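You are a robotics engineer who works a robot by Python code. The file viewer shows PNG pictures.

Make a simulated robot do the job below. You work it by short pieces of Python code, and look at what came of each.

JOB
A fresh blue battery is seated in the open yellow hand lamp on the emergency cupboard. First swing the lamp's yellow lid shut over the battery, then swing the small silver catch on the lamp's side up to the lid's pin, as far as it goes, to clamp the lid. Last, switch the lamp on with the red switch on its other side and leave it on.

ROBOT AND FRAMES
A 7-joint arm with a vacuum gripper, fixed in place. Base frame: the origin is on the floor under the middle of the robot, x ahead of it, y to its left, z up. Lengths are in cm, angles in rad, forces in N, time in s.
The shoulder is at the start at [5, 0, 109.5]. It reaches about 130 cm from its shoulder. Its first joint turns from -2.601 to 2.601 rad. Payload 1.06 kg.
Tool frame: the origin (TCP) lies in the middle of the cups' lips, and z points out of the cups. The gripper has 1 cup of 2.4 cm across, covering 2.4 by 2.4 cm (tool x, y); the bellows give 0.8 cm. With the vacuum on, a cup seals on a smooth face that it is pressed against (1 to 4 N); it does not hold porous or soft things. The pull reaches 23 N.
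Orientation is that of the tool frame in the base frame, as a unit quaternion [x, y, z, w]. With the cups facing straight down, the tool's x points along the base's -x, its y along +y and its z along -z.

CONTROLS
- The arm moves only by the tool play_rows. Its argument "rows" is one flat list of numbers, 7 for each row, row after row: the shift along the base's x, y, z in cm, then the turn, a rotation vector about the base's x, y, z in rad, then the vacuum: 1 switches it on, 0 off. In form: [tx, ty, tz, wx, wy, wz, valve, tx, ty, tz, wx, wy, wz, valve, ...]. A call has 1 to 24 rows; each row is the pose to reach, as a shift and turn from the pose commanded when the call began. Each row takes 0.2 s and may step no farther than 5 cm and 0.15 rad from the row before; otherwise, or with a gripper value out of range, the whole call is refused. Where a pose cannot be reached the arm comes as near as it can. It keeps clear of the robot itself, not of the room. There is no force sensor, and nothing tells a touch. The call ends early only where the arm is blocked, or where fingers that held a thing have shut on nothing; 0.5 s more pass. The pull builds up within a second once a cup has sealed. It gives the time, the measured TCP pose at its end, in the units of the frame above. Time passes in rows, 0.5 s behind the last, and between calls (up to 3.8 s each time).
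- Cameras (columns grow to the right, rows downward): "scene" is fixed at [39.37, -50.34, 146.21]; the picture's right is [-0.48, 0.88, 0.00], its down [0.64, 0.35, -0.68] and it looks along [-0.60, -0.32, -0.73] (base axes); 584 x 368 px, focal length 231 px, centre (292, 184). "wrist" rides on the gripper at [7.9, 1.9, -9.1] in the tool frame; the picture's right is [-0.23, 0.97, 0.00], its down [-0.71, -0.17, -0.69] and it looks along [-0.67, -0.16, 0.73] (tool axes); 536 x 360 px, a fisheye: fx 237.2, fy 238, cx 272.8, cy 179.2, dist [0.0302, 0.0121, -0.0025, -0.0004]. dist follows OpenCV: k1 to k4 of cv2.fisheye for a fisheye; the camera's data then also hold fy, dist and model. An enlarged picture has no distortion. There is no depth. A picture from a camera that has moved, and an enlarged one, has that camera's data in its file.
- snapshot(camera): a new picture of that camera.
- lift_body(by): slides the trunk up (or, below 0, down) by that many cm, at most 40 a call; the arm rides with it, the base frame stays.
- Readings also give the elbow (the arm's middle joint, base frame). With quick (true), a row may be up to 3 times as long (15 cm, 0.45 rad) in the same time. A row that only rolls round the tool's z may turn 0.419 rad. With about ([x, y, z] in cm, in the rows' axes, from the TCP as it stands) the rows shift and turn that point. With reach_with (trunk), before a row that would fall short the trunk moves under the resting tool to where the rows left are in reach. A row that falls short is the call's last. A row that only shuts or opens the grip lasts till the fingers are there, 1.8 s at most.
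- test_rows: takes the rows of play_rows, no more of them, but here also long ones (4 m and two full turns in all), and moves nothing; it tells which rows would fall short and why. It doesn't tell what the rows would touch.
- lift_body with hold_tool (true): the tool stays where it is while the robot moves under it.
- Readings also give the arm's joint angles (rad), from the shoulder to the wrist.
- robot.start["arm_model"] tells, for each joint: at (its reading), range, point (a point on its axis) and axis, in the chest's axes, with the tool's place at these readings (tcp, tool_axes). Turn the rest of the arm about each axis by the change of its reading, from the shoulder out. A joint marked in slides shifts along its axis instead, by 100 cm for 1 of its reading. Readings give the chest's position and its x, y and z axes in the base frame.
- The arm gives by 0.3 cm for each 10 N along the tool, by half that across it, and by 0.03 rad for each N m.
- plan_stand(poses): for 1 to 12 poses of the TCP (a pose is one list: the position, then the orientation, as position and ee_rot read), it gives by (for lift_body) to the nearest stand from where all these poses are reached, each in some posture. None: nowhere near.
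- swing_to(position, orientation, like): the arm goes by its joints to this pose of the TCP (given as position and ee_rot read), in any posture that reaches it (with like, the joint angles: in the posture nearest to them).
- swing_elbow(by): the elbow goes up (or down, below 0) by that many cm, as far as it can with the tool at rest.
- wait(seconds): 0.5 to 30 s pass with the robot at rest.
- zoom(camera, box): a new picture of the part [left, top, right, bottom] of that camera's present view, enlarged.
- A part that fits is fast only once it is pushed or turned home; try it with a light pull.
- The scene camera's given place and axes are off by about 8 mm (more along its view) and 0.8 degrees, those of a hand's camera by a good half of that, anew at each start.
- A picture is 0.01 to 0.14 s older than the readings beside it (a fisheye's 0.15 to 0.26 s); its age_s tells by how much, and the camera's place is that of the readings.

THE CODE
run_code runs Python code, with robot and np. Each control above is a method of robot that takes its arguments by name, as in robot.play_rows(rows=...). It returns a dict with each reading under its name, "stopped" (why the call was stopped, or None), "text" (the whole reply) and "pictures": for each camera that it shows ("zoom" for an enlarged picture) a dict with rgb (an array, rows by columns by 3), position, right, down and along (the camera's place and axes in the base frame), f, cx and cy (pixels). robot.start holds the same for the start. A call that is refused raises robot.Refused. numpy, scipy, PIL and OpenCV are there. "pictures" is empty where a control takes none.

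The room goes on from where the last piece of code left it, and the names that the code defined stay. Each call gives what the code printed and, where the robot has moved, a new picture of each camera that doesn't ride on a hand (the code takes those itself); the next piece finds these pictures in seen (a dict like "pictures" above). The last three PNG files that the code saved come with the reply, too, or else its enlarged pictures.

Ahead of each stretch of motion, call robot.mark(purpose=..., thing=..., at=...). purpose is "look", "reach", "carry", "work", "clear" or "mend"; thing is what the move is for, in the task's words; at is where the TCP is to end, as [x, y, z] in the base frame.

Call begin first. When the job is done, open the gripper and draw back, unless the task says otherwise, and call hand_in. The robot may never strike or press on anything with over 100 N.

Request:
begin()

```text
The code runs in /workdir/runs/start0.
time: 0.0
position: [-2.81, -72.7, 120.01]
ee_rot: [0.0, 1.0, 0.0, 0.0]
joint angles: [1.679, 1.958, 0.164, 0.147, 0.0, -1.958, -1.679]
elbow: [-1.65, -63.45, 135.56]
trunk travel left (down, up): [-59.0, 12.0]
chest position: [0.05, 0.01, 109.41]
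chest axes: [[1.0, 0.0004, 0.0001], [-0.0004, 1.0, 0.0001], [-0.0001, -0.0001, 1.0]]
at 0 s; pictures: scene
```

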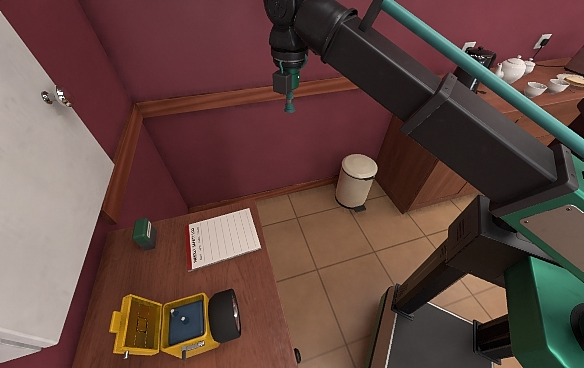

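```python
print({k:(v if k!='pictures' else list(v)) for k,v in robot.start.items()})
from PIL import Image
def save(p,name): Image.fromarray(p['rgb']).save(name)
z=robot.zoom(camera='scene',box=[100,270,250,368])
p=z['pictures']['zoom']; print({k:v for k,v in p.items() if k!='rgb'}, p['rgb'].shape)
save(p,'z1.png')
w=robot.snapshot(camera='wrist'); save(w['pictures']['wrist'],'w0.png')
print({k:v for k,v in w['pictures']['wrist'].items() if k!='rgb'})
```

```text
{'stopped': None, 'text': 'time: 0.0\nposition: [-2.81, -72.7, 120.01]\nee_rot: [0.0, 1.0, 0.0, 0.0]\njoint angles: [1.679, 1.958, 0.164, 0.147, 0.0, -1.958, -1.679]\nelbow: [-1.65, -63.45, 135.56]\ntrunk travel left (down, up): [-59.0, 12.0]\nchest position: [0.05, 0.01, 109.41]\nchest axes: [[1.0, 0.0004, 0.0001], [-0.0004, 1.0, 0.0001], [-0.0001, -0.0001, 1.0]]', 'time': 0.0, 'position': [-2.81, -72.7, 120.01], 'ee_rot': [0.0, 1.0, 0.0, 0.0], 'joint angles': [1.679, 1.958, 0.164, 0.147, 0.0, -1.958, -1.679], 'elbow': [-1.65, -63.45, 135.56], 'trunk travel left (down, up)': [-59.0, 12.0], 'chest position': [0.05, 0.01, 109.41], 'chest axes': [[1.0, 0.0004, 0.0001], [-0.0004, 1.0, 0.0001], [-0.0001, -0.0001, 1.0]], 'pictures': ['scene', 'wrist'], 'arm_model': {'at': [1.67901, 1.95756, 0.16319, 0.14608, 0.0, -1.95756, -1.67953], 'range': [[-2.56563, 2.56563], [0.66323, 2.40855], [0.0, 0.31416], [0.0, 0.31416], [-2.86234, 2.86234], [-2.00713, 2.00713], [-3.00197, 3.00197]], 'point': [[5.01, 0.01, -12.99], [5.01, 0.01, 0.01], [-0.23, -48.16, 19.75], [-1.89, -63.46, 26.02], [-1.89, -63.46, 26.02], [-2.89, -72.66, 29.79], [-2.89, -72.66, 23.29]], 'axis': [[-0.0001, -0.0001, -1.0], [-0.9941, 0.1081, 0.0001], [-0.1001, -0.9207, 0.3773], [-0.1001, -0.9207, 0.3773], [-0.1001, -0.9207, 0.3773], [-0.9941, 0.1081, 0.0001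], [-0.0001, -0.0001, -1.0]], 'slides': [False, False, True, True, False, False, False], 'tcp': [-2.89, -72.66, 10.49], 'tool_axes': [[-1.0, -0.0004, 0.0001], [-0.0004, 1.0, -0.0001], [-0.0001, -0.0001, -1.0]]}}
{'position': array([ 39.37, -50.34, 146.21]), 'right': array([-0.4752,  0.8799,  0.    ]), 'down': array([ 0.6432,  0.3473, -0.6824]), 'along': array([-0.6005, -0.3243, -0.731 ]), 'f': 865.8, 'cx': 731.3, 'cy': -322.9, 'age_s': 0.094} (368, 584, 3)
{'position': array([-10.75, -70.83, 128.96]), 'right': array([0.2347, 0.972 , 0.002 ]), 'down': array([ 0.7075, -0.1723,  0.6854]), 'along': array([ 0.6665, -0.1595, -0.7281]), 'f': 237.2, 'cx': 272.8, 'cy': 179.2, 'fy': 238.0, 'dist': array([ 0.0302,  0.0121, -0.0025, -0.0004]), 'model': 'fisheye', 'age_s': 0.24}
at 0 s; pictures: z1.png, w0.png
```

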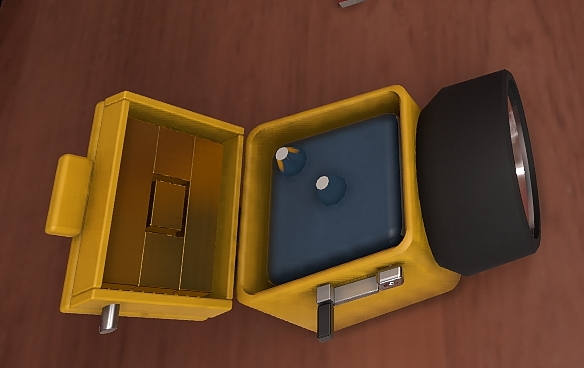

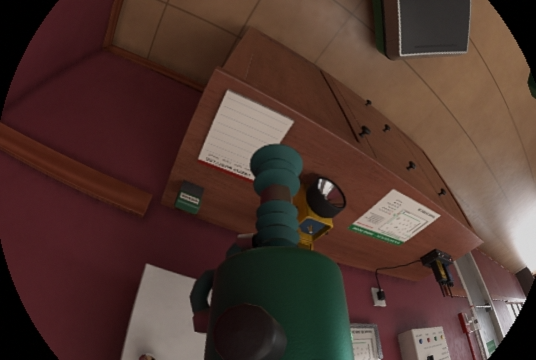

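```python
def zm(cam,box,name):
    p=robot.zoom(camera=cam,box=box)['pictures']['zoom']; save(p,name); return p
zs2=zm('scene',[160,325,225,368],'z2.png')
zs3=zm('scene',[105,320,180,368],'z3.png')
zw1=zm('wrist',[260,160,380,260],'z4.png')
zs1=p
print({k:v for k,v in zw1.items() if k!='rgb'})
```

```text
{'position': array([-10.75, -70.83, 128.96]), 'right': array([0.2347, 0.972 , 0.002 ]), 'down': array([ 0.7075, -0.1723,  0.6854]), 'along': array([ 0.6665, -0.1595, -0.7281]), 'f': 962.0, 'cx': 54.0, 'cy': 128.2, 'age_s': 0.24}
at 0 s; pictures: z2.png, z3.png, z4.png
```

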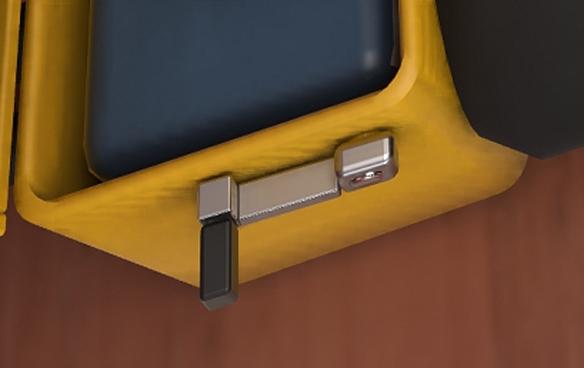

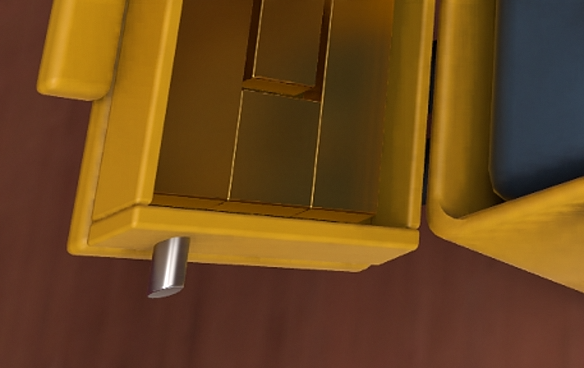

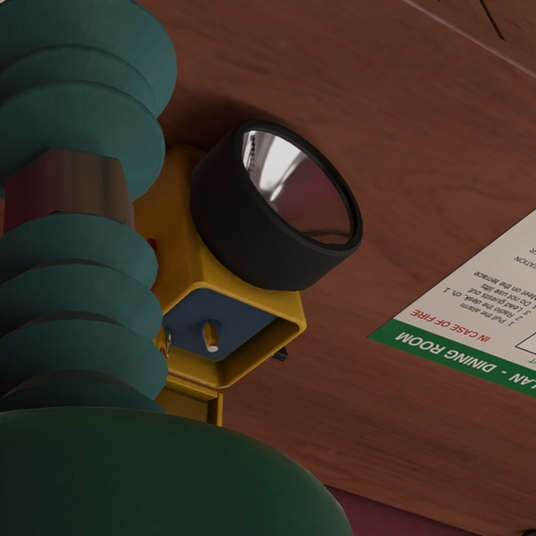

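```python
import cv2
from scipy.spatial.transform import Rotation as R
np.set_printoptions(precision=3,suppress=True)
def ray(p,u,v):
    if p.get('model')=='fisheye':
        K=np.array([[p['f'],0,p['cx']],[0,p['fy'],p['cy']],[0,0,1.]])
        x,y=cv2.fisheye.undistortPoints(np.array([[[u,v]]],float),K,np.array(p['dist']))[0,0]
    else:
        x=(u-p['cx'])/p['f']; y=(v-p['cy'])/p.get('fy',p['f'])
    d=x*np.array(p['right'])+y*np.array(p['down'])+np.array(p['along'])
    return np.array(p['position'],float),d/np.linalg.norm(d)
def proj(p,X):
    X=np.atleast_2d(X)-np.array(p['position'])
    c=np.stack([X@p['right'],X@p['down'],X@p['along']],1)
    if p.get('model')=='fisheye':
        K=np.array([[p['f'],0,p['cx']],[0,p['fy'],p['cy']],[0,0,1.]])
        return cv2.fisheye.projectPoints(c[None],np.zeros(3),np.zeros(3),K,np.array(p['dist']))[0][0]
    return np.stack([p['f']*c[:,0]/c[:,2]+p['cx'],p.get('fy',p['f'])*c[:,1]/c[:,2]+p['cy']],1)
def tri(*obs):
    A=np.zeros((3,3));b=np.zeros(3);rs=[]
    for p,u,v in obs:
        o,d=ray(p,u,v);M=np.eye(3)-np.outer(d,d);A+=M;b+=M@o;rs.append((o,M))
    X=np.linalg.solve(A,b)
    return X,[round(float(np.linalg.norm(M@(X-o))),2) for o,M in rs]
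def onz(p,u,v,z):
    o,d=ray(p,u,v);return o+d*(z-o[2])/d[2]
print('term',tri((zs1,323,182),(zw1,213,348)))
print('knob',tri((zs1,324,338),(zw1,285,357)))
print('corner FR',tri((zs1,411,246),(zw1,304,331)))
print('corner FL',tri((zs1,402,88),(zw1,200,283)))
print('corner BR',tri((zs1,240,298),(zw1,222,391)))
sc=robot.start['pictures']['scene']; w0=w['pictures']['wrist']
print('paper',tri((sc,249,208),(w0,227,90)),tri((sc,261,248),(w0,294,121)),tri((sc,188,225),(w0,198,159)))
```

```text
term (array([ 39.19 , -73.482,  96.356]), [0.52, 0.52])
knob (array([ 43.913, -69.292,  94.608]), [0.53, 0.53])
corner FR (array([ 39.181, -67.936,  95.935]), [0.37, 0.37])
corner FL (array([ 33.762, -73.472,  95.589]), [0.54, 0.54])
corner BR (array([ 44.612, -73.487,  96.   ]), [0.46, 0.46])
paper (array([  4.772, -84.617,  83.956]), [0.76, 0.76]) (array([ 15.053, -72.913,  84.191]), [0.76, 0.76]) (array([ 19.577, -97.694,  84.096]), [0.56, 0.56])
at 0 s; pictures: none, as the robot has not moved
```

```python
zs4=zm('scene',[100,285,200,365],'z1.png')
zs5=zm('scene',[240,30,340,125],'z2.png')
zw2=zm('wrist',[285,185,345,255],'z3.png')
```

```text
at 0 s; pictures: z1.png, z2.png, z3.png
```

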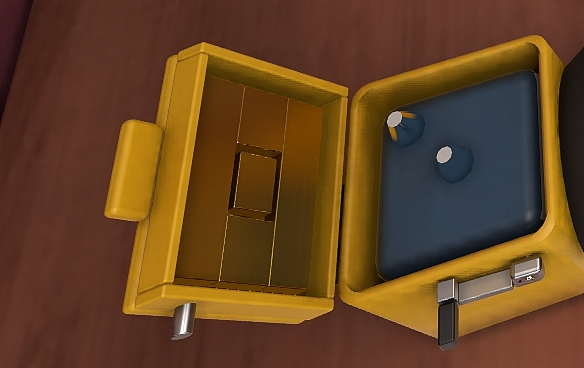

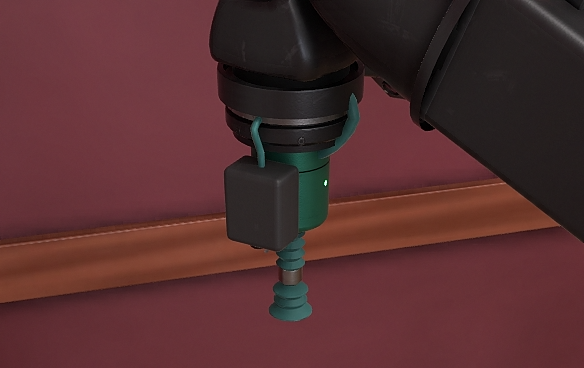

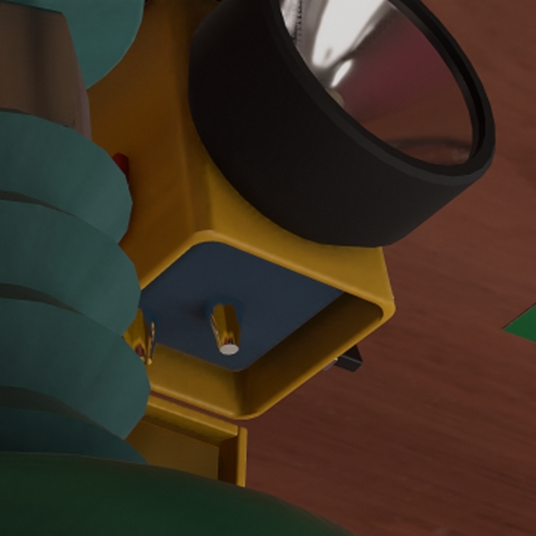

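```python
print('term',tri((zs4,444,154),(zw2,229,349)))
zr=95.9
# sharp corners of rim (outer) in zs1
for n,(u,v) in dict(BL=(246,128),FL=(410,81),FR=(416,250),BR=(236,303)).items(): print(n,onz(zs1,u,v,zr))
for n,(u,v) in dict(FL=(204,229),FR=(399,309),BR=(244,424)).items(): print(n,onz(zw2,u,v,zr))
im=Image.fromarray(zs4['rgb']).resize((584*2,368*2),Image.LANCZOS); im.save('z1.png')
```

```text
term (array([ 39.213, -73.512,  96.367]), [0.52, 0.52])
BL [ 39.409 -79.822  95.9  ]
FL [ 33.42  -73.776  95.9  ]
FR [ 39.292 -67.993  95.9  ]
BR [ 44.972 -74.034  95.9  ]
FL [ 32.713 -73.011  95.9  ]
FR [ 38.494 -67.324  95.9  ]
BR [ 44.3   -73.138  95.9  ]
at 0 s; pictures: z1.png
```

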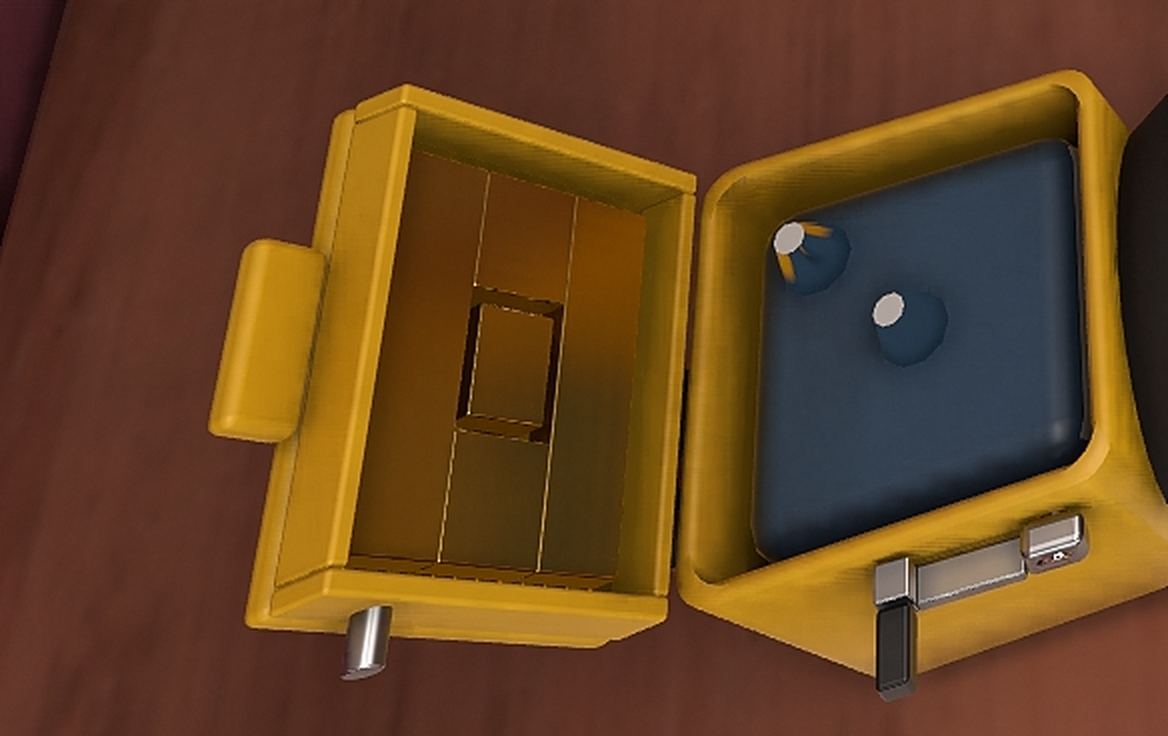

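```python
def frame(o,yaw):
    f=np.array([np.cos(yaw),np.sin(yaw),0]); s=np.array([np.sin(yaw),-np.cos(yaw),0])
    return np.array(o,float),np.stack([f,s,[0,0,1.]])
O,A=frame([39.27,-73.9,95.9],np.radians(134.5))
def L(X): return (np.array(X)-O)@A.T
def W(x): return O+np.array(x)@A
def ons(p,u,v,s,ax=1):
    o,d=ray(p,u,v);o=L(o);d=A@d;return o+d*(s-o[ax])/d[ax]
for n,(u,v,s) in dict(hR=(668,598,4.1),fR=(330,593,4.1),tR=(246,626,4.1),tbR=(606,646,4.1),wbR=(668,620,4.1),hL=(697,175,-4.1),fL=(408,85,-4.1),tL=(337,112,-4.1),
  pinb=(373,612,4.1),pint=(363,672,5.3),tabR=(210,432,1.5),tabL=(248,240,-1.5),tabR0=(296,432,1.5),piv=(1058,556,5.0),piv0=(1055,525,4.2),knob0=(895,610,5),knob1=(897,692,6.7),end=(893,560,4.2)).items():
    print(n,ons(zs4,u/2,v/2,s))
print(ons(zw2,122,157,-4.6))
```

```text
hR [-3.806  4.1    1.106]
fR [-6.508  4.1    7.508]
tR [-7.947  4.1    7.145]
tbR [-5.683  4.1   -0.796]
wbR [-4.387  4.1   -0.369]
hL [-4.425 -4.1   -0.025]
fL [-6.561 -4.1    7.764]
tL [-7.942 -4.1    7.444]
pinb [-6.672  4.1    5.804]
pint [-5.984  5.3    7.12 ]
tabR [-8.17   1.5    8.829]
tabL [-8.176 -1.5    8.912]
tabR0 [-7.428  1.5    7.7  ]
piv [ 2.746  5.    -0.99 ]
piv0 [ 2.412  4.2   -2.037]
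knob0 [-0.389  5.    -1.074]
knob1 [0.24  6.7   0.594]
end [-0.358  4.2   -0.794]
[ 2.244 -4.6   -4.823]
at 0 s; pictures: none, as the robot has not moved
```

```python
for n,(u,v) in dict(farL=(107,232),farR=(254,196),nearL=(73,367),nearR=(298,367),oldbat=(147,247)).items():
    X=onz(sc,u,v,84.1); print(n,X,L(X))
for n,(u,v) in dict(radio=(437,262),paper=(395,215),end=(483,241)).items():
    X=onz(w0,u,v,84.1); print(n,X,L(X))
T0=np.array(robot.start['position'])
print(proj(zs5,[T0+[0,0,h] for h in (0,2,4,6,8,10,12,19.3)]), proj(zs5,w0['position']))
print('px per cm',zs5['f']/((T0-zs5['position'])@zs5['along']))
zs6=zm('scene',[260,55,320,120],'z2.png')
print(proj(zs6,[T0+[0,0,h] for h in (0,2,4,6,8,10,12)]),zs6['f']/((T0-zs6['position'])@zs6['along']))
zw3=zm('wrist',[180,120,380,320],'z3.png')
print(proj(zw3,[T0+[0,0,h] for h in (0,1,2,3,4,5,6,8)]),zw3['f'])
```

```text
farL [  33.296 -118.488   84.1  ] [-27.615 -35.513 -11.8  ]
farR [ -0.231 -86.902  84.1  ] [ 18.413 -37.288 -11.8  ]
nearL [ 57.001 -93.502  84.1  ] [-26.409  -1.093 -11.8  ]
nearR [ 34.37  -51.599  84.1  ] [ 19.34   12.136 -11.8  ]
oldbat [  30.842 -103.328   84.1  ] [-15.082 -26.638 -11.8  ]
radio [109.697  -9.84   84.1  ] [ -3.672  95.132 -11.8  ]
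paper [ 56.15  -44.463  84.1  ] [  9.165  32.672 -11.8  ]
end [99.983 16.692 84.1  ] [ 22.061 106.8   -11.8  ]
[[ 306.077  302.691]
 [ 306.263  269.897]
 [ 306.46   235.138]
 [ 306.668  198.232]
 [ 306.89   158.975]
 [ 307.127  117.134]
 [ 307.38    72.445]
 [ 308.469 -120.144]] [[404.453  97.303]]
px per cm 17.265695980939537
[[312.621 300.902]
 [312.892 252.974]
 [313.179 202.174]
 [313.484 148.237]
 [313.808  90.863]
 [314.154  29.713]
 [314.524 -35.6  ]] 25.233586580293856
[[247.231 141.637]
 [247.404 173.182]
 [247.6   209.041]
 [247.824 250.162]
 [248.085 297.796]
 [248.39  353.623]
 [248.753 419.956]
 [249.73  598.75 ]] 532.8
at 0 s; pictures: z2.png, z3.png
```

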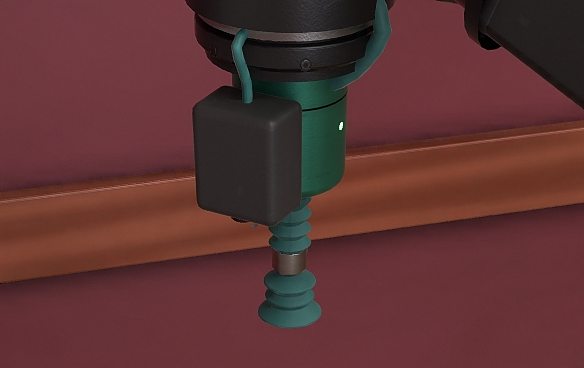

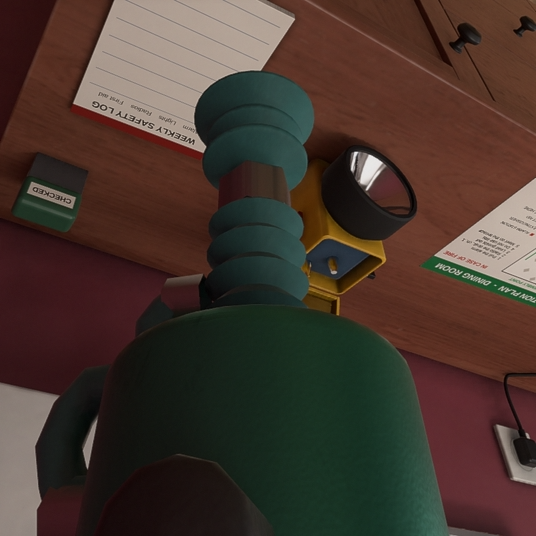

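```python
cmdP=np.array(robot.start['position'],float); cmdR=R.from_quat(robot.start['ee_rot'])
last=robot.start
def tool(z,x):
    "orientation from tool z and rough tool x, both in the lamp frame"
    z=np.array(z,float)@A; z/=np.linalg.norm(z); x=np.array(x,float)@A; x-=z*(x@z); x/=np.linalg.norm(x)
    return R.from_matrix(np.stack([x,np.cross(z,x),z],1))
def mkrows(poses,v=0):
    rows=[]
    for P,Q in poses: rows+=list(np.array(P)-cmdP)+list((Q*cmdR.inv()).as_rotvec())+[v]
    return [float(x) for x in rows]
def play(poses,v=0,**k):
    global cmdP,cmdR,last
    r=robot.play_rows(rows=mkrows(poses,v),**k); last=r
    if r['stopped']:
        print('STOPPED',r['text']); cmdP=np.array(r['position']); cmdR=R.from_quat(r['ee_rot'])
    else: cmdP=np.array(poses[-1][0],float); cmdR=poses[-1][1]
    print('t',r['time'],'pos',r['position'],'L',L(r['position']),'err',A@(np.array(r['position'])-poses[-1][0]),'rot err',(R.from_quat(r['ee_rot'])*poses[-1][1].inv()).as_rotvec(),'q',r['joint angles'])
    return r
def test(poses): print(robot.test_rows(rows=mkrows(poses))['text'])
def bez(pts,t):
    pts=[np.array(p,float) for p in pts]
    while len(pts)>1: pts=[a*(1-t)+b*t for a,b in zip(pts,pts[1:])]
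    return pts[0]
def slerp(Q0,Q1,t): return R.from_rotvec((Q1*Q0.inv()).as_rotvec()*t)*Q0
def ease(n): 
    t=np.arange(1,n+1)/n; return 0.35*t+0.65*(1-np.cos(np.pi*t))/2
def curve(ctrl,Q1,n):
    return [(bez([cmdP]+list(ctrl),t),slerp(cmdR,Q1,t)) for t in ease(n)]
views=[dict(P=np.array(robot.start['position']),Q=R.from_quat(robot.start['ee_rot']),full=w0,z=[zw1,zw2,zw3])]
def look(name='w.png'):
    p=robot.snapshot(camera='wrist')['pictures']['wrist']; save(p,name)
    views.append(dict(P=np.array(last['position']),Q=R.from_quat(last['ee_rot']),full=p,z=[])); return p
def zat(cam,X,half,name):
    full=views[-1]['full'] if cam=='wrist' else sc
    u,v=proj(full,X)[0]; h,w_=full['rgb'].shape[:2]
    u=np.clip(u,half,w_-half); hv=half if cam=='wrist' else half*0.63; v=np.clip(v,hv,h-hv)
    p=zm(cam,[int(u-half),int(v-hv),int(u+half),int(v+hv)],name)
    if cam=='wrist': views[-1]['z'].append(p)
    return p
Qlid=tool([0,0,-1],[0,-1,0])
print(L(cmdP))
P1=W([8,-17,17.5]); Q1=slerp(cmdR,Qlid,0.6)
path=curve([P1],Q1,9)
test(path+[(W([-8,-9,12.5]),Qlid),(W([-11.5,0,8]),Qlid),(W([2.5,0,1.5]),Qlid)])
robot.mark(purpose='reach',thing="the lamp's yellow lid",at=[float(x) for x in W([-11.5,0,8])])
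play(path)
w1=look(); a1=zat('wrist',W([-1,0,-1]),62,'z1.png')
```

```text
[ 30.35  -29.172  24.11 ]
every row is in reach
t 2.4 pos [21.61, -80.08, 113.29] L [  7.97  -16.928  17.39 ] err [-0.03   0.072 -0.11 ] rot err [-0.004  0.001  0.004] q [1.367, 1.847, 0.192, 0.176, -0.002, -1.843, -1.836]
at 2 s; pictures: scene, w.png, z1.png
```

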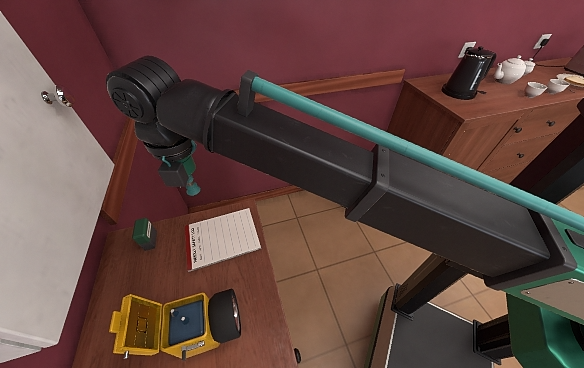

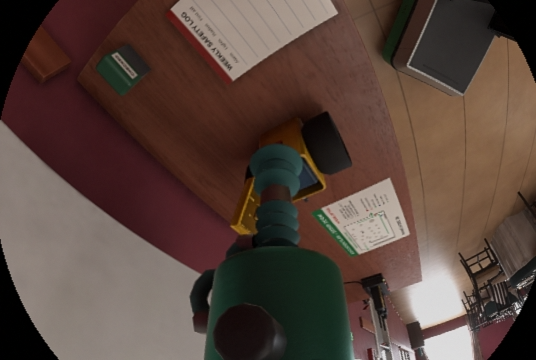

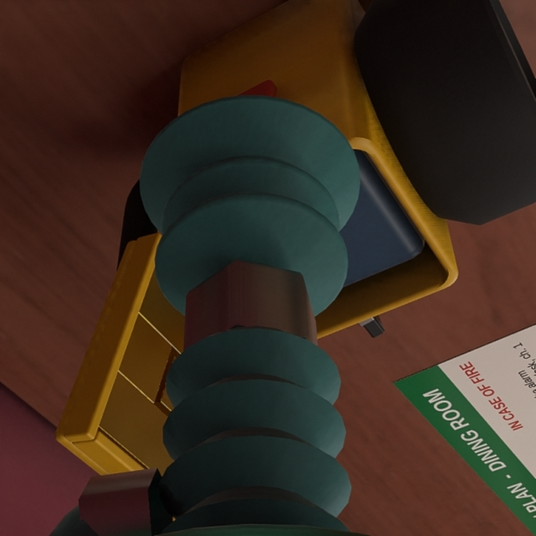

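```python
path=curve([W([-7.5,-8.5,12.5])],Qlid,7)
play(path)
w2=look(); a2=zat('wrist',W([-2,0,0]),85,'z1.png'); a2b=zat('wrist',W([1,-4.5,-4]),30,'z2.png')
```

```text
STOPPED time: 4.2
position: [37.01, -84.72, 108.68]
ee_rot: [-0.366, 0.93, 0.001, 0.0]
joint angles: [1.21, 1.772, 0.23, 0.215, 0.0, -1.775, -1.962]
elbow: [33.28, -75.82, 126.15]
joints allow a turn about the tool's z of: [4.887, -1.047]
trunk travel left (down, up): [-59.0, 12.0]
chest position: [0.04, 0.02, 109.41]
chest axes: [[1.0, -0.0001, 0.0002], [0.0001, 1.0, 0.0], [-0.0002, 0.0, 1.0]]
stopped in row 7: the arm was blocked; the commanded pose is now the measured one
t 4.2 pos [37.01, -84.72, 108.68] L [-6.133 -9.196 12.78 ] err [ 1.367 -0.696  0.28 ] rot err [ 0.002  0.001 -0.027] q [1.21, 1.772, 0.23, 0.215, 0.0, -1.775, -1.962]
at 4 s; pictures: scene, w.png, z1.png, z2.png
```

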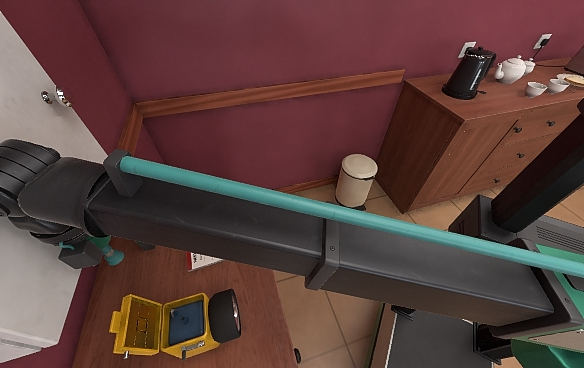

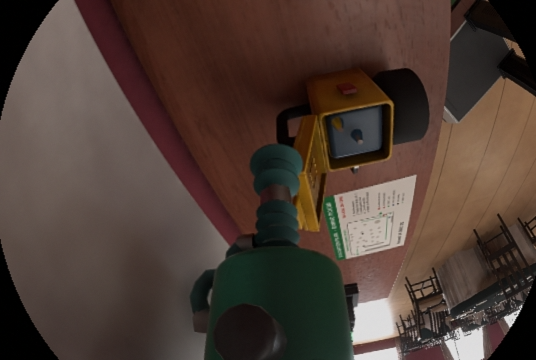

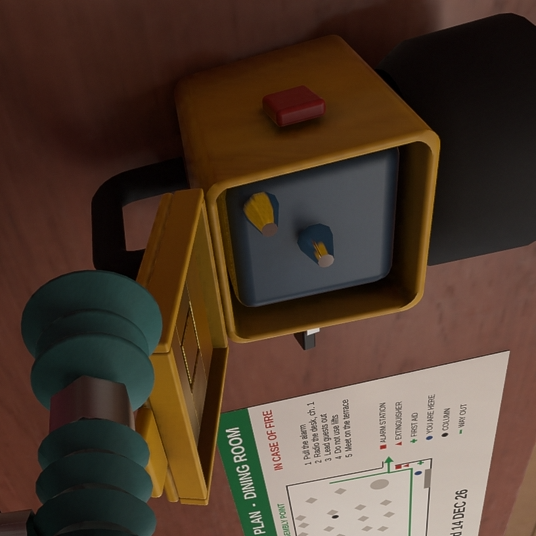

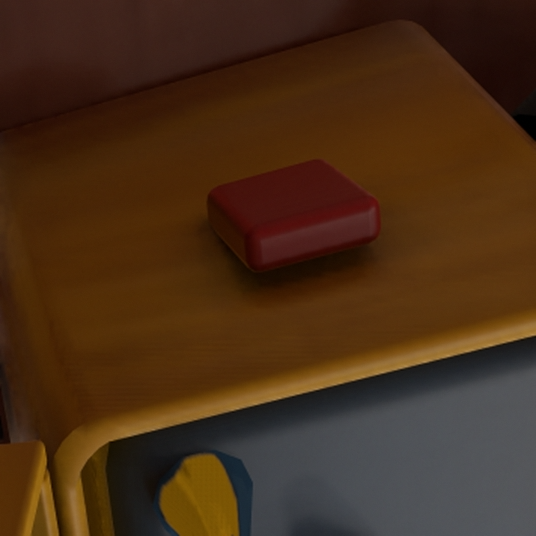

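```python
for n,obs in dict(corner=[(sc,114,163),(w0,146,264)],key=[(sc,62,97),(w0,147,358)]).items():
    X,e=tri(*obs); print(n,X,L(X),e)
s2=seen['scene']
b1=zm('scene',[0,110,160,290],'z1.png')
b2=zm('wrist',[0,60,260,360],'z2.png')
b3=zm('scene',[0,280,120,368],'z3.png')
```

```text
corner [  23.663 -105.907  110.046] [-11.89  -33.566  14.146] [0.22, 0.22]
key [  25.249 -101.358  128.006] [ -9.757 -29.246  32.106] [0.08, 0.08]
at 4 s; pictures: z1.png, z2.png, z3.png
```

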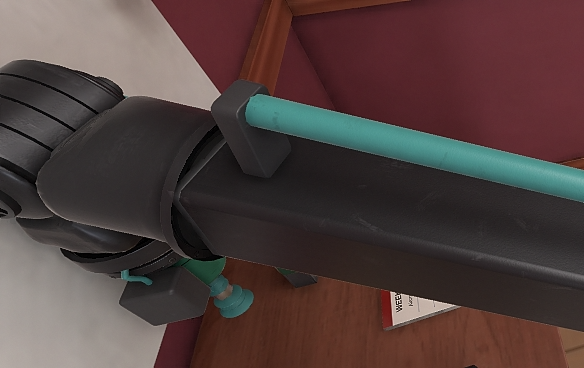

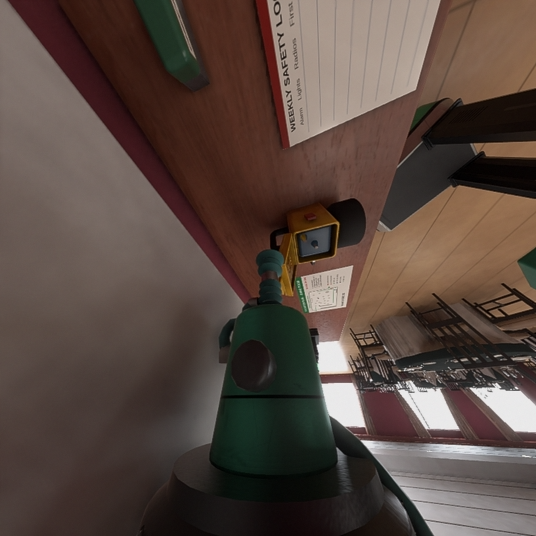

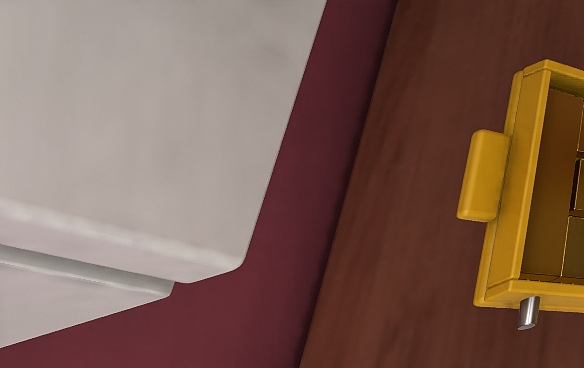

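```python
for u,v in [(114,163),(86,250),(57,343)]: print(L(onz(sc,u,v,110.05)))
print(L(onz(b3,243,265,110.05)),L(onz(b3,327,0,110.05)))
for u,v in [(0,0),(120,160),(232,300)]: print('w',L(onz(b2,u,v,110.05)))
from PIL import ImageDraw
def grid(p,name,k=2,pts=None,step=50,lines=None):
    im=Image.fromarray(p['rgb']); g=np.array(im).astype(float)/255; g=(g**0.7*255).astype(np.uint8)
    im=Image.fromarray(g).resize((im.width*k,im.height*k),Image.BICUBIC); d=ImageDraw.Draw(im)
    if pts is not None:
        for u,v in pts:
            u=(u+.5)*k-.5;v=(v+.5)*k-.5; d.ellipse([u-2,v-2,u+2,v+2],fill=(0,255,0))
    for ln in lines or []:
        d.line([((u+.5)*k-.5,(v+.5)*k-.5) for u,v in ln],fill=(0,255,255),width=1)
    im.save(name)
a2c=zm('wrist',[300,70,410,180],'z1.png'); views[2]['z'].append(a2c); grid(a2c,'z1.png')
a2d=zm('wrist',[225,130,335,240],'z2.png'); views[2]['z'].append(a2d); grid(a2d,'z2.png')
grid(a1,'z3.png')
```

```text
[-12.105 -33.909  14.15 ]
[-11.635 -10.85   14.15 ]
[-11.238   2.905  14.15 ]
[-11.086   2.994  14.15 ] [-11.256  -5.529  14.15 ]
w [-10.519 -22.101  14.15 ]
w [-10.81  -18.708  14.15 ]
w [-11.081  -6.684  14.15 ]
at 4 s; pictures: z1.png, z2.png, z3.png
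```

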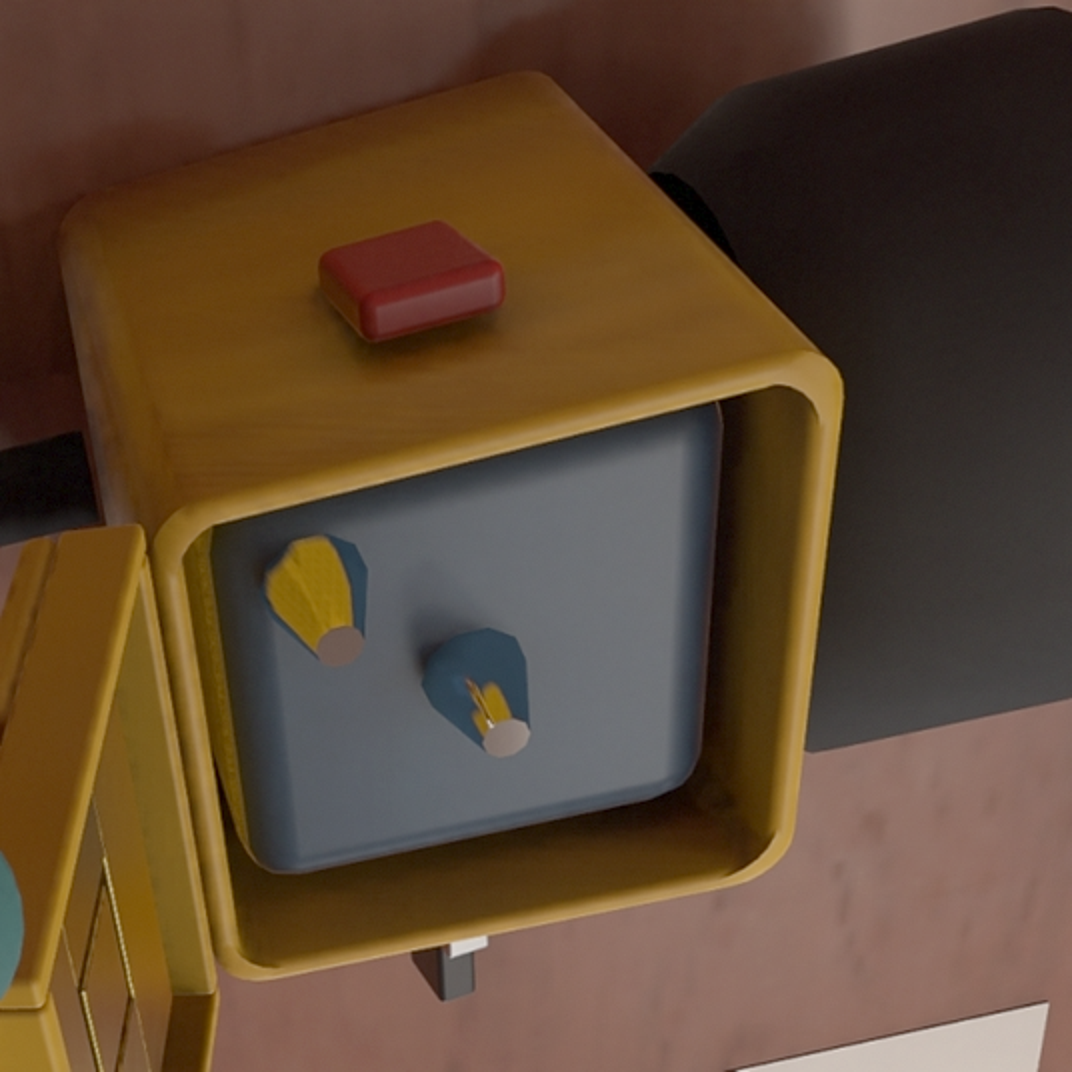

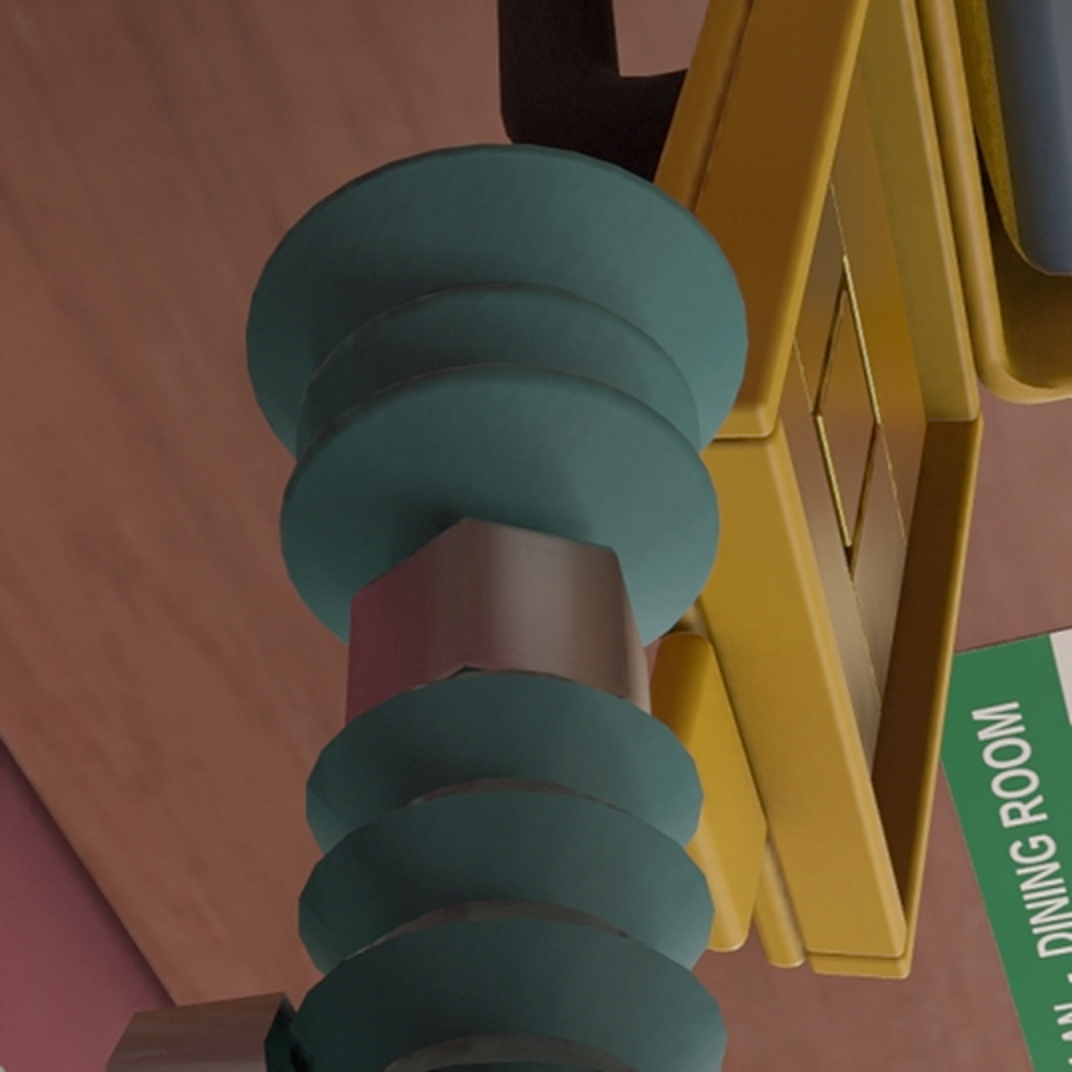

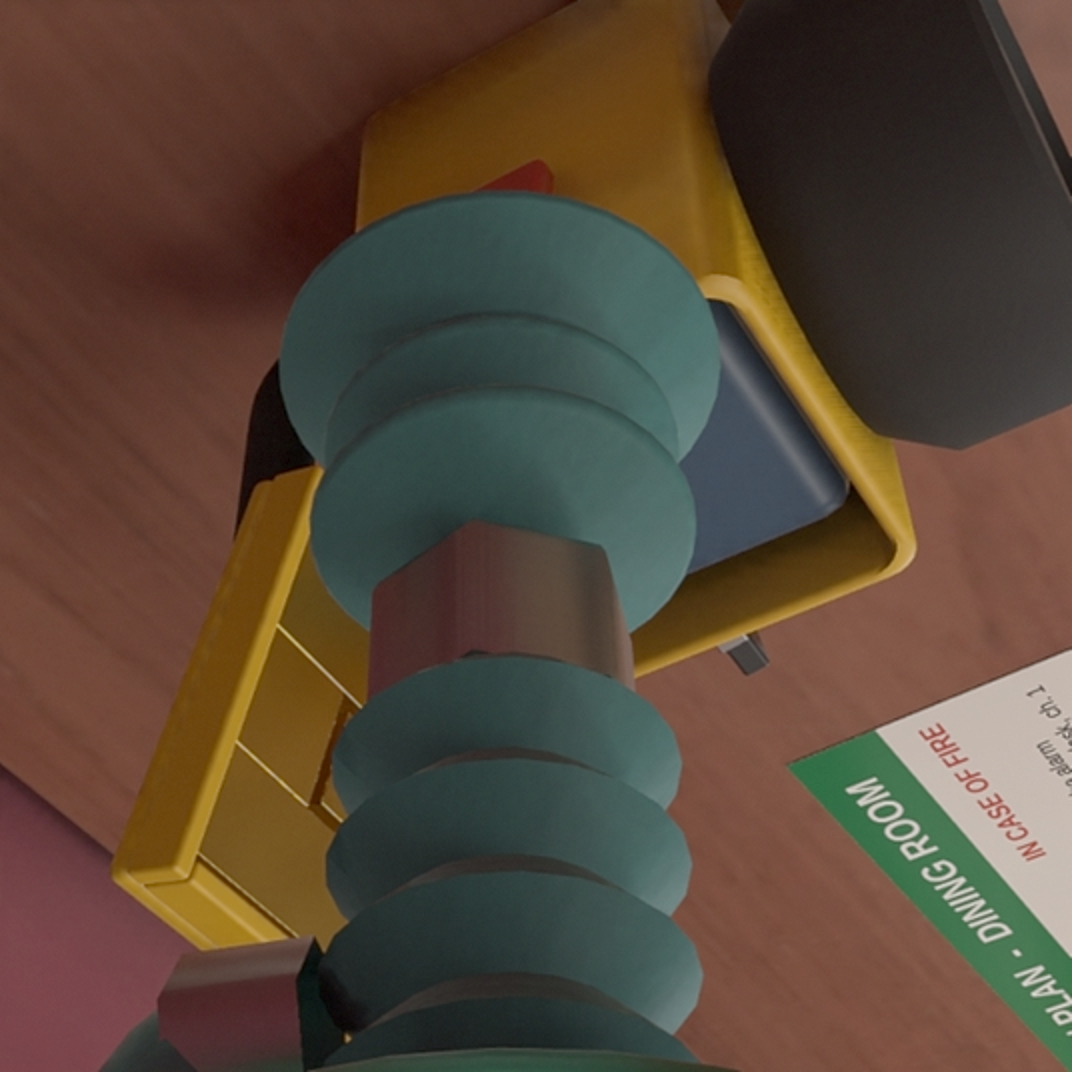

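```python
from scipy.optimize import least_squares
rgb=a2d['rgb'].astype(float); m=cv2.GaussianBlur((rgb[...,1]-rgb[...,0]),(0,0),0.8)
cup=[]
from scipy.ndimage import map_coordinates
for a in np.radians(list(range(-20,50,5))+list(range(95,200,5))):
    rr=np.arange(60,160,0.2); us=248+rr*np.cos(a); vs=172-rr*np.sin(a)
    val=map_coordinates(m,[vs,us],order=1); i=np.argmax(val<-3); cup.append((us[i],vs[i]))
cup=np.array(cup)
b4=zm('scene',[95,240,135,272],'z1.png')
b5=zm('scene',[180,245,240,280],'z2.png')
b6=zm('wrist',[310,165,425,270],'z3.png'); views[2]['z']+= [b6,b2]
for vw in views:
    p=vw['full']; M=vw['Q'].as_matrix(); print(M.T@(p['position']-vw['P']),M.T@p['right'],M.T@p['down'],M.T@p['along'])
```

```text
[ 7.94  1.87 -8.95] [-0.235  0.972 -0.002] [-0.708 -0.172 -0.685] [-0.666 -0.16   0.728]
[ 7.876  1.848 -9.174] [-0.237  0.972 -0.001] [-0.707 -0.173 -0.685] [-0.666 -0.162  0.728]
[ 8.108  1.766 -8.973] [-0.234  0.972  0.   ] [-0.708 -0.17  -0.685] [-0.666 -0.16   0.729]
at 4 s; pictures: z1.png, z2.png, z3.png
```

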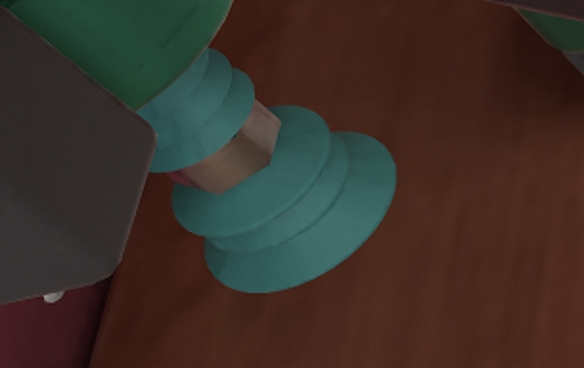

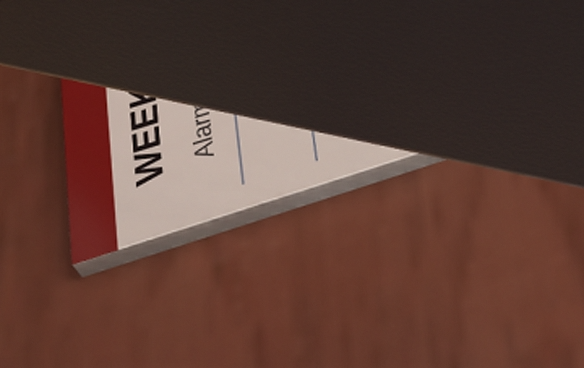

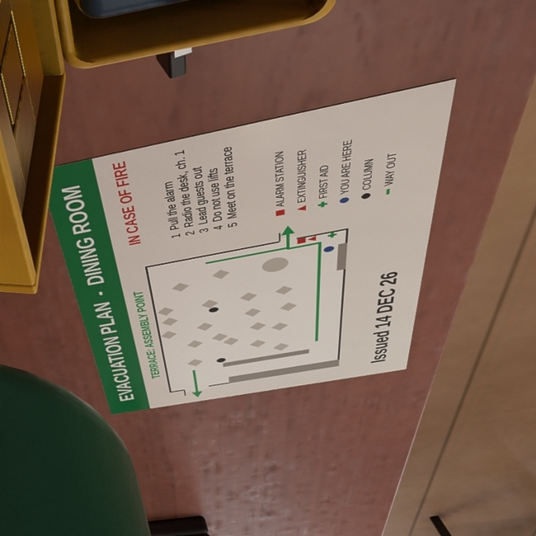

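```python
CM=np.array([[-0.2350,0.9720,-0.001],[-0.7078,-0.1717,-0.6853],[-0.6662,-0.1605,0.7283]]) # cam axes in tool
U,_,Vt=np.linalg.svd(CM); CM=U@Vt; CP=np.array([7.92,1.88,-9.08])
def isscene(p): return np.allclose(p['position'],sc['position'])
def fix(p,c):
    c=c[6:12] if isscene(p) else c[:6]
    M=np.stack([p['right'],p['down'],p['along']],1); q=dict(p); q['position']=p['position']+M@c[:3]
    M=M@R.from_rotvec(c[3:]).as_matrix(); q['right'],q['down'],q['along']=M.T; return q
def toolpose(p):
    M=np.stack([p['right'],p['down'],p['along']],1)@CM; return p['position']-M@CP,M
OBS={
 'term':[(zs4,444,154,1),(zw2,229,349,1),(a2c,253,368.3,1)],
 'term2':[(zs4,394.5,119,1),(a2c,170.3,322.3,1)],
 'lidfL':[(zs4,201,53,2),(a2d,384,218.5,2),(a1,94,439,2)],
 'lidfR':[(zs4,165.5,283.5,2),(a2d,451.5,478,2)],
 'ev1':[(zw1,368,337,1),(a1,393.5,383,1)],
 'ev1b':[(zw1,386,318,1),(a1,437,365,1),(b6,93,158,1)],
 'ev2':[(b6,456,79,1),(w0,392.5,189,1),(w1,390,178,1)],
 'ev3':[(b6,406,369,1),(w0,441,215,1),(w1,411,233,1)],
 'ev4':[(b6,111,413,1),(w0,402,245,1),(w1,351,256,1)],
 'log1':[(b5,118,249,2),(b2,289,146,1),(w1,234,80,1)],
 'log2':[(sc,249,208,1),(w0,227,90,1)],
 'log3':[(sc,261,248,1),(zw3,296,15,1),(w1,338,13,1)],
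 'log4':[(sc,188,225,1),(zw3,71,110,1),(w1,165,15,1)],
 'key':[(sc,62,97,2),(w0,147,358,2)],
 'cab':[(sc,114,163,1),(w0,146,264,1)],
}
cupS=[(b4,w2,[(205,256),(212,276),(230,290),(255,293),(290,286),(330,266),(365,238),(388,207),(396,176),(390,151),(372,135)]),
      (zs6,w0,[(258,312),(264,321),(276,326),(291,328),(307,325),(317,320),(321,312)])]
def solve(OBS,verbose=True):
    names=list(OBS); X0=[tri(*[o[:3] for o in OBS[n]])[0] for n in names]
    def res(x):
        c=x[:12]; rc=x[12]; r=[c[:3]/np.array([.45,.45,.6]),c[3:6]/0.008,c[6:9]/np.array([.8,.8,1.2]),c[9:]/0.014,[(rc-1.2)/0.03]]
        for i,n in enumerate(names):
            X=x[13+3*i:16+3*i]
            for p,u,v,s in OBS[n]:
                sg=np.hypot(s*0.7,p['f']*(0.0012 if not isscene(p) else 0.0003)); r.append((proj(fix(p,c),X)[0]-[u,v])/sg)
        for p,pw,pts,sg in [(a2d,a2d,cup,0.03)]+[(a,b,d,0.08) for a,b,d in cupS]:
            T,M=toolpose(pw); q=fix(p,c)
            for u,v in pts:
                o,d=ray(q,u,v); o=M.T@(o-T); d=M.T@d; y=o-d*(o[2]+0.03)/d[2]; r.append([(np.hypot(y[0],y[1])-rc)/sg])
        return np.concatenate(r)
    s=least_squares(res,np.concatenate([np.zeros(12),[1.2]]+X0),loss='soft_l1')
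    sd=np.sqrt(np.diag(np.linalg.inv(s.jac.T@s.jac)))
    if verbose:
        print('cal',s.x[:13],'sd',sd[:13],'rms',np.sqrt(np.mean(s.fun**2)),np.abs(s.fun).max())
        for i,n in enumerate(names): print(n,s.x[13+3*i:16+3*i],L(s.x[13+3*i:16+3*i]),sd[13+3*i:16+3*i])
    return s.x[:12],{n:s.x[13+3*i:16+3*i] for i,n in enumerate(names)}
cal,PT=solve(OBS)
```

```text
cal [-0.092  0.373  1.027  0.002 -0.005  0.008 -0.134 -0.485  0.448 -0.
  0.02   0.001  1.249] sd [0.029 0.027 0.107 0.002 0.002 0.005 0.375 0.347 0.103 0.006 0.007 0.002
 0.013] rms 0.7598415259079201 4.01581305248598
term [ 38.171 -73.611  96.694] [ 0.977 -0.581  0.794] [0.044 0.055 0.118]
term2 [ 38.166 -76.412  96.657] [-1.018 -2.548  0.757] [0.047 0.055 0.111]
lidfL [ 39.997 -80.643 104.007] [-5.319 -4.207  8.107] [0.043 0.037 0.069]
lidfR [ 45.225 -75.435 103.993] [-5.269  3.172  8.093] [0.048 0.056 0.079]
ev1 [ 57.464 -62.596  85.06 ] [ -4.69  20.9  -10.84] [0.519 0.217 0.503]
ev1b [ 54.678 -61.134  85.467] [ -1.694  19.937 -10.433] [0.249 0.247 0.377]
ev2 [ 41.765 -48.744  85.14 ] [ 16.194  19.412 -10.76 ] [0.121 0.272 0.331]
ev3 [ 62.07  -26.072  84.64 ] [ 18.132  49.785 -11.26 ] [0.304 0.536 0.418]
ev4 [ 78.459 -39.617  83.996] [ -3.015  51.981 -11.904] [1.064 1.075 0.781]
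log1 [ 28.338 -85.272  85.565] [ -0.449 -15.768 -10.335] [0.109 0.168 0.29 ]
log2 [  4.475 -83.575  85.608] [ 17.488 -31.599 -10.292] [0.165 0.246 0.387]
log3 [ 14.471 -72.425  85.287] [ 18.434 -16.654 -10.613] [0.116 0.145 0.241]
log4 [ 19.216 -96.823  85.686] [ -2.294 -30.37  -10.214] [0.246 0.291 0.389]
key [  24.199 -100.624  127.632] [ -8.498 -29.481  31.732] [0.224 0.369 0.323]
cab [  22.477 -104.626  110.298] [-10.145 -33.514  14.398] [0.173 0.24  0.238]
at 4 s; pictures: none, as the robot has not moved
```

```python
F=lambda p:fix(p,cal)
def T3(*obs):
    X,e=tri(*[(F(p),u,v) for p,u,v in obs]); return L(X),e
O,A=frame([38.2,-73.6,96.2],np.radians(135))
print('FL',T3((zs1,410,81),(zw2,204,229),(a2c,424,178)))
print('FR',T3((zs1,416,250),(zw2,399,309),(a2c,394,438)))
print('BR',T3((zs1,236,303),(zw2,244,424),(a2c,112,496)))
print('BL',T3((zs1,246,128),(a2c,73,256)))
print('lid hL',T3((zs4,348.5,87.5),(a2c,72,262)))
print('lid hR',T3((zs4,334,299),(a2c,110,497),(zw2,248,428)))
print('lid tL',T3((zs4,168,56),(a1,55,437)))
print('lid tR',T3((zs4,123,313),(a2d,384,482)))
print('tab R',T3((zs4,105,216),(a2d,355,475)))
print('tab L',T3((zs4,124,120),(a2d,325,350)))
print('knob top tip back',T3((zs2,200,301),(a2c,221,500),(a1,373,337)))
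print('knob top tip front',T3((zs2,232,292),(a2c,237,496),(a1,385,332)))
print('sw bottom front',T3((a2c,221,110),(a1,273,79),(zw2,126,152)))
for n,(u,v) in dict(bb=(159,127),bf=(221,110),tb=(182,150),tf=(252,131),tb0=(183,172),tf0=(253,152)).items():
    print(n,ons(F(a2c),u,v,{'b':-1.0,'f':1.0}[n[1]],0), ons(F(a2c),u,v,-4.5))
print(ons(F(a2c),270,33,-4.0),ons(F(a2c),30,104,-4.0))
```

```text
FL (array([ 4.176, -3.969, -0.078]), [0.2, 0.14, 0.11])
FR (array([ 4.018,  4.065, -0.156]), [0.19, 0.21, 0.03])
BR (array([-4.039,  3.849, -0.043]), [0.08, 0.09, 0.07])
BL (array([-4.027, -4.127, -0.212]), [0.03, 0.03])
lid hL (array([-4.068, -4.085, -0.033]), [0.01, 0.01])
lid hR (array([-4.067,  3.817,  0.12 ]), [0.05, 0.06, 0.07])
lid tL (array([-7.504, -4.049,  7.624]), [0.02, 0.02])
lid tR (array([-7.661,  4.006,  7.384]), [0.02, 0.02])
tab R (array([-7.885,  1.409,  8.914]), [0.0, 0.0])
tab L (array([-7.856, -1.707,  8.609]), [0.16, 0.16])
knob top tip back (array([-0.66 ,  6.194, -1.059]), [0.02, 0.1, 0.1])
knob top tip front (array([-0.111,  6.231, -1.13 ]), [0.06, 0.1, 0.12])
sw bottom front (array([ 0.926, -4.331, -5.31 ]), [0.17, 0.09, 0.08])
bb [-1.    -5.024 -4.155] [-0.79  -4.5   -5.372]
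bf [ 1.    -4.295 -5.824] [ 0.887 -4.5   -5.348]
tb [-1.    -5.526 -1.355] [-0.569 -4.5   -3.575]
tf [ 1.    -4.877 -2.747] [ 1.218 -4.5   -3.562]
tb0 [-1.    -4.934 -1.434] [-0.827 -4.5   -2.326]
tf0 [ 1.    -4.347 -2.7  ] [ 0.916 -4.5   -2.384]
[  3.87   -4.    -11.163] [ -3.874  -4.    -11.095]
at 4 s; pictures: none, as the robot has not moved
```

```python
zc=PT['cab'][2]
print('cabinet edge',L(PT['cab']),L(onz(F(b3),243,265,zc)),L(onz(F(b3),327,0,zc)),[L(onz(F(b2),u,v,zc)) for u,v in [(0,0),(232,300)]])
def Qt(phi): 
    phi=np.radians(phi); return tool([-np.sin(phi),0,-np.cos(phi)],[0,-1,0])
print(L(cmdP))
path=curve([W([-9.8,-5.5,9.6]),W([-10.2,0,8.65])],Qt(36),9)
for P,Q in path:
    zt=A@Q.as_matrix()[:,2]; l=L(P); print(l,'body',l-5.3*zt,'wrist',l-19.3*zt)
test(path)
```

```text
cabinet edge [-10.821 -33.057  14.098] [-10.85    2.784  14.098] [-10.797  -5.564  14.098] [array([-10.962, -20.314,  14.098]), array([-11.699,  -6.46 ,  14.098])]
[-7.022 -8.704 12.48 ]
[-7.338 -8.322 12.15 ] body [-7.153 -8.322 17.446] wrist [-6.663 -8.324 31.438]
[-7.82  -7.664 11.64 ] body [-7.317 -7.66  16.916] wrist [-5.988 -7.649 30.853]
[-8.387 -6.736 11.022] body [-7.47  -6.727 16.242] wrist [-5.045 -6.704 30.031]
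[-8.951 -5.573 10.384] body [-7.56  -5.561 15.499] wrist [-3.888 -5.529 29.008]
[-9.433 -4.252  9.803] body [-7.561 -4.24  14.761] wrist [-2.615 -4.206 27.859]
[-9.791 -2.892  9.331] body [-7.475 -2.881 14.098] wrist [-1.355 -2.852 26.689]
[-10.021  -1.638   8.988] body [-7.335 -1.631 13.557] wrist [-0.241 -1.612 25.626]
[-10.145  -0.636   8.768] body [-7.19  -0.632 13.167] wrist [ 0.616 -0.624 24.789]
[-10.2   -0.     8.65] body [-7.085 -0.    12.938] wrist [ 1.144 -0.    24.264]
every row is in reach
at 4 s; pictures: scene
```

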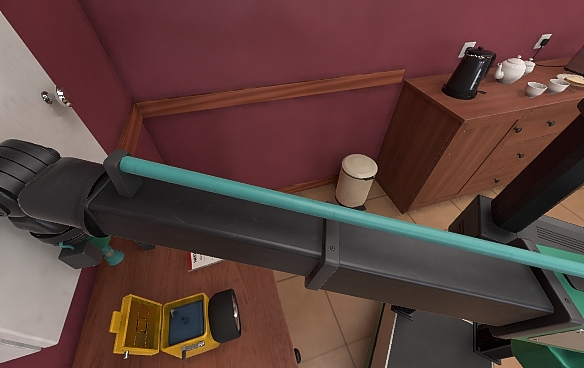

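```python
Q0=cmdR
path=[(P,slerp(Q0,Qt(36),t**0.8)) for (P,_),t in zip(path,ease(9))]
robot.mark(purpose='reach',thing="the lamp's yellow lid",at=[float(x) for x in path[-1][0]])
play(path)
w3=look(); a3=zat('wrist',W([-7,0,7]),60,'z1.png'); a3b=zat('wrist',W([0,-1,-2]),62,'z2.png'); s3=zm('scene',[60,270,200,365],'z3.png')
```

```text
t 6.5 pos [45.44, -80.88, 104.9] L [-10.267  -0.028   8.7  ] err [-0.067 -0.028  0.05 ] rot err [ 0.001 -0.001  0.003] q [1.152, 1.709, 0.169, 0.155, 0.236, -1.126, -1.976]
at 6 s; pictures: scene, z1.png, z2.png, z3.png
```

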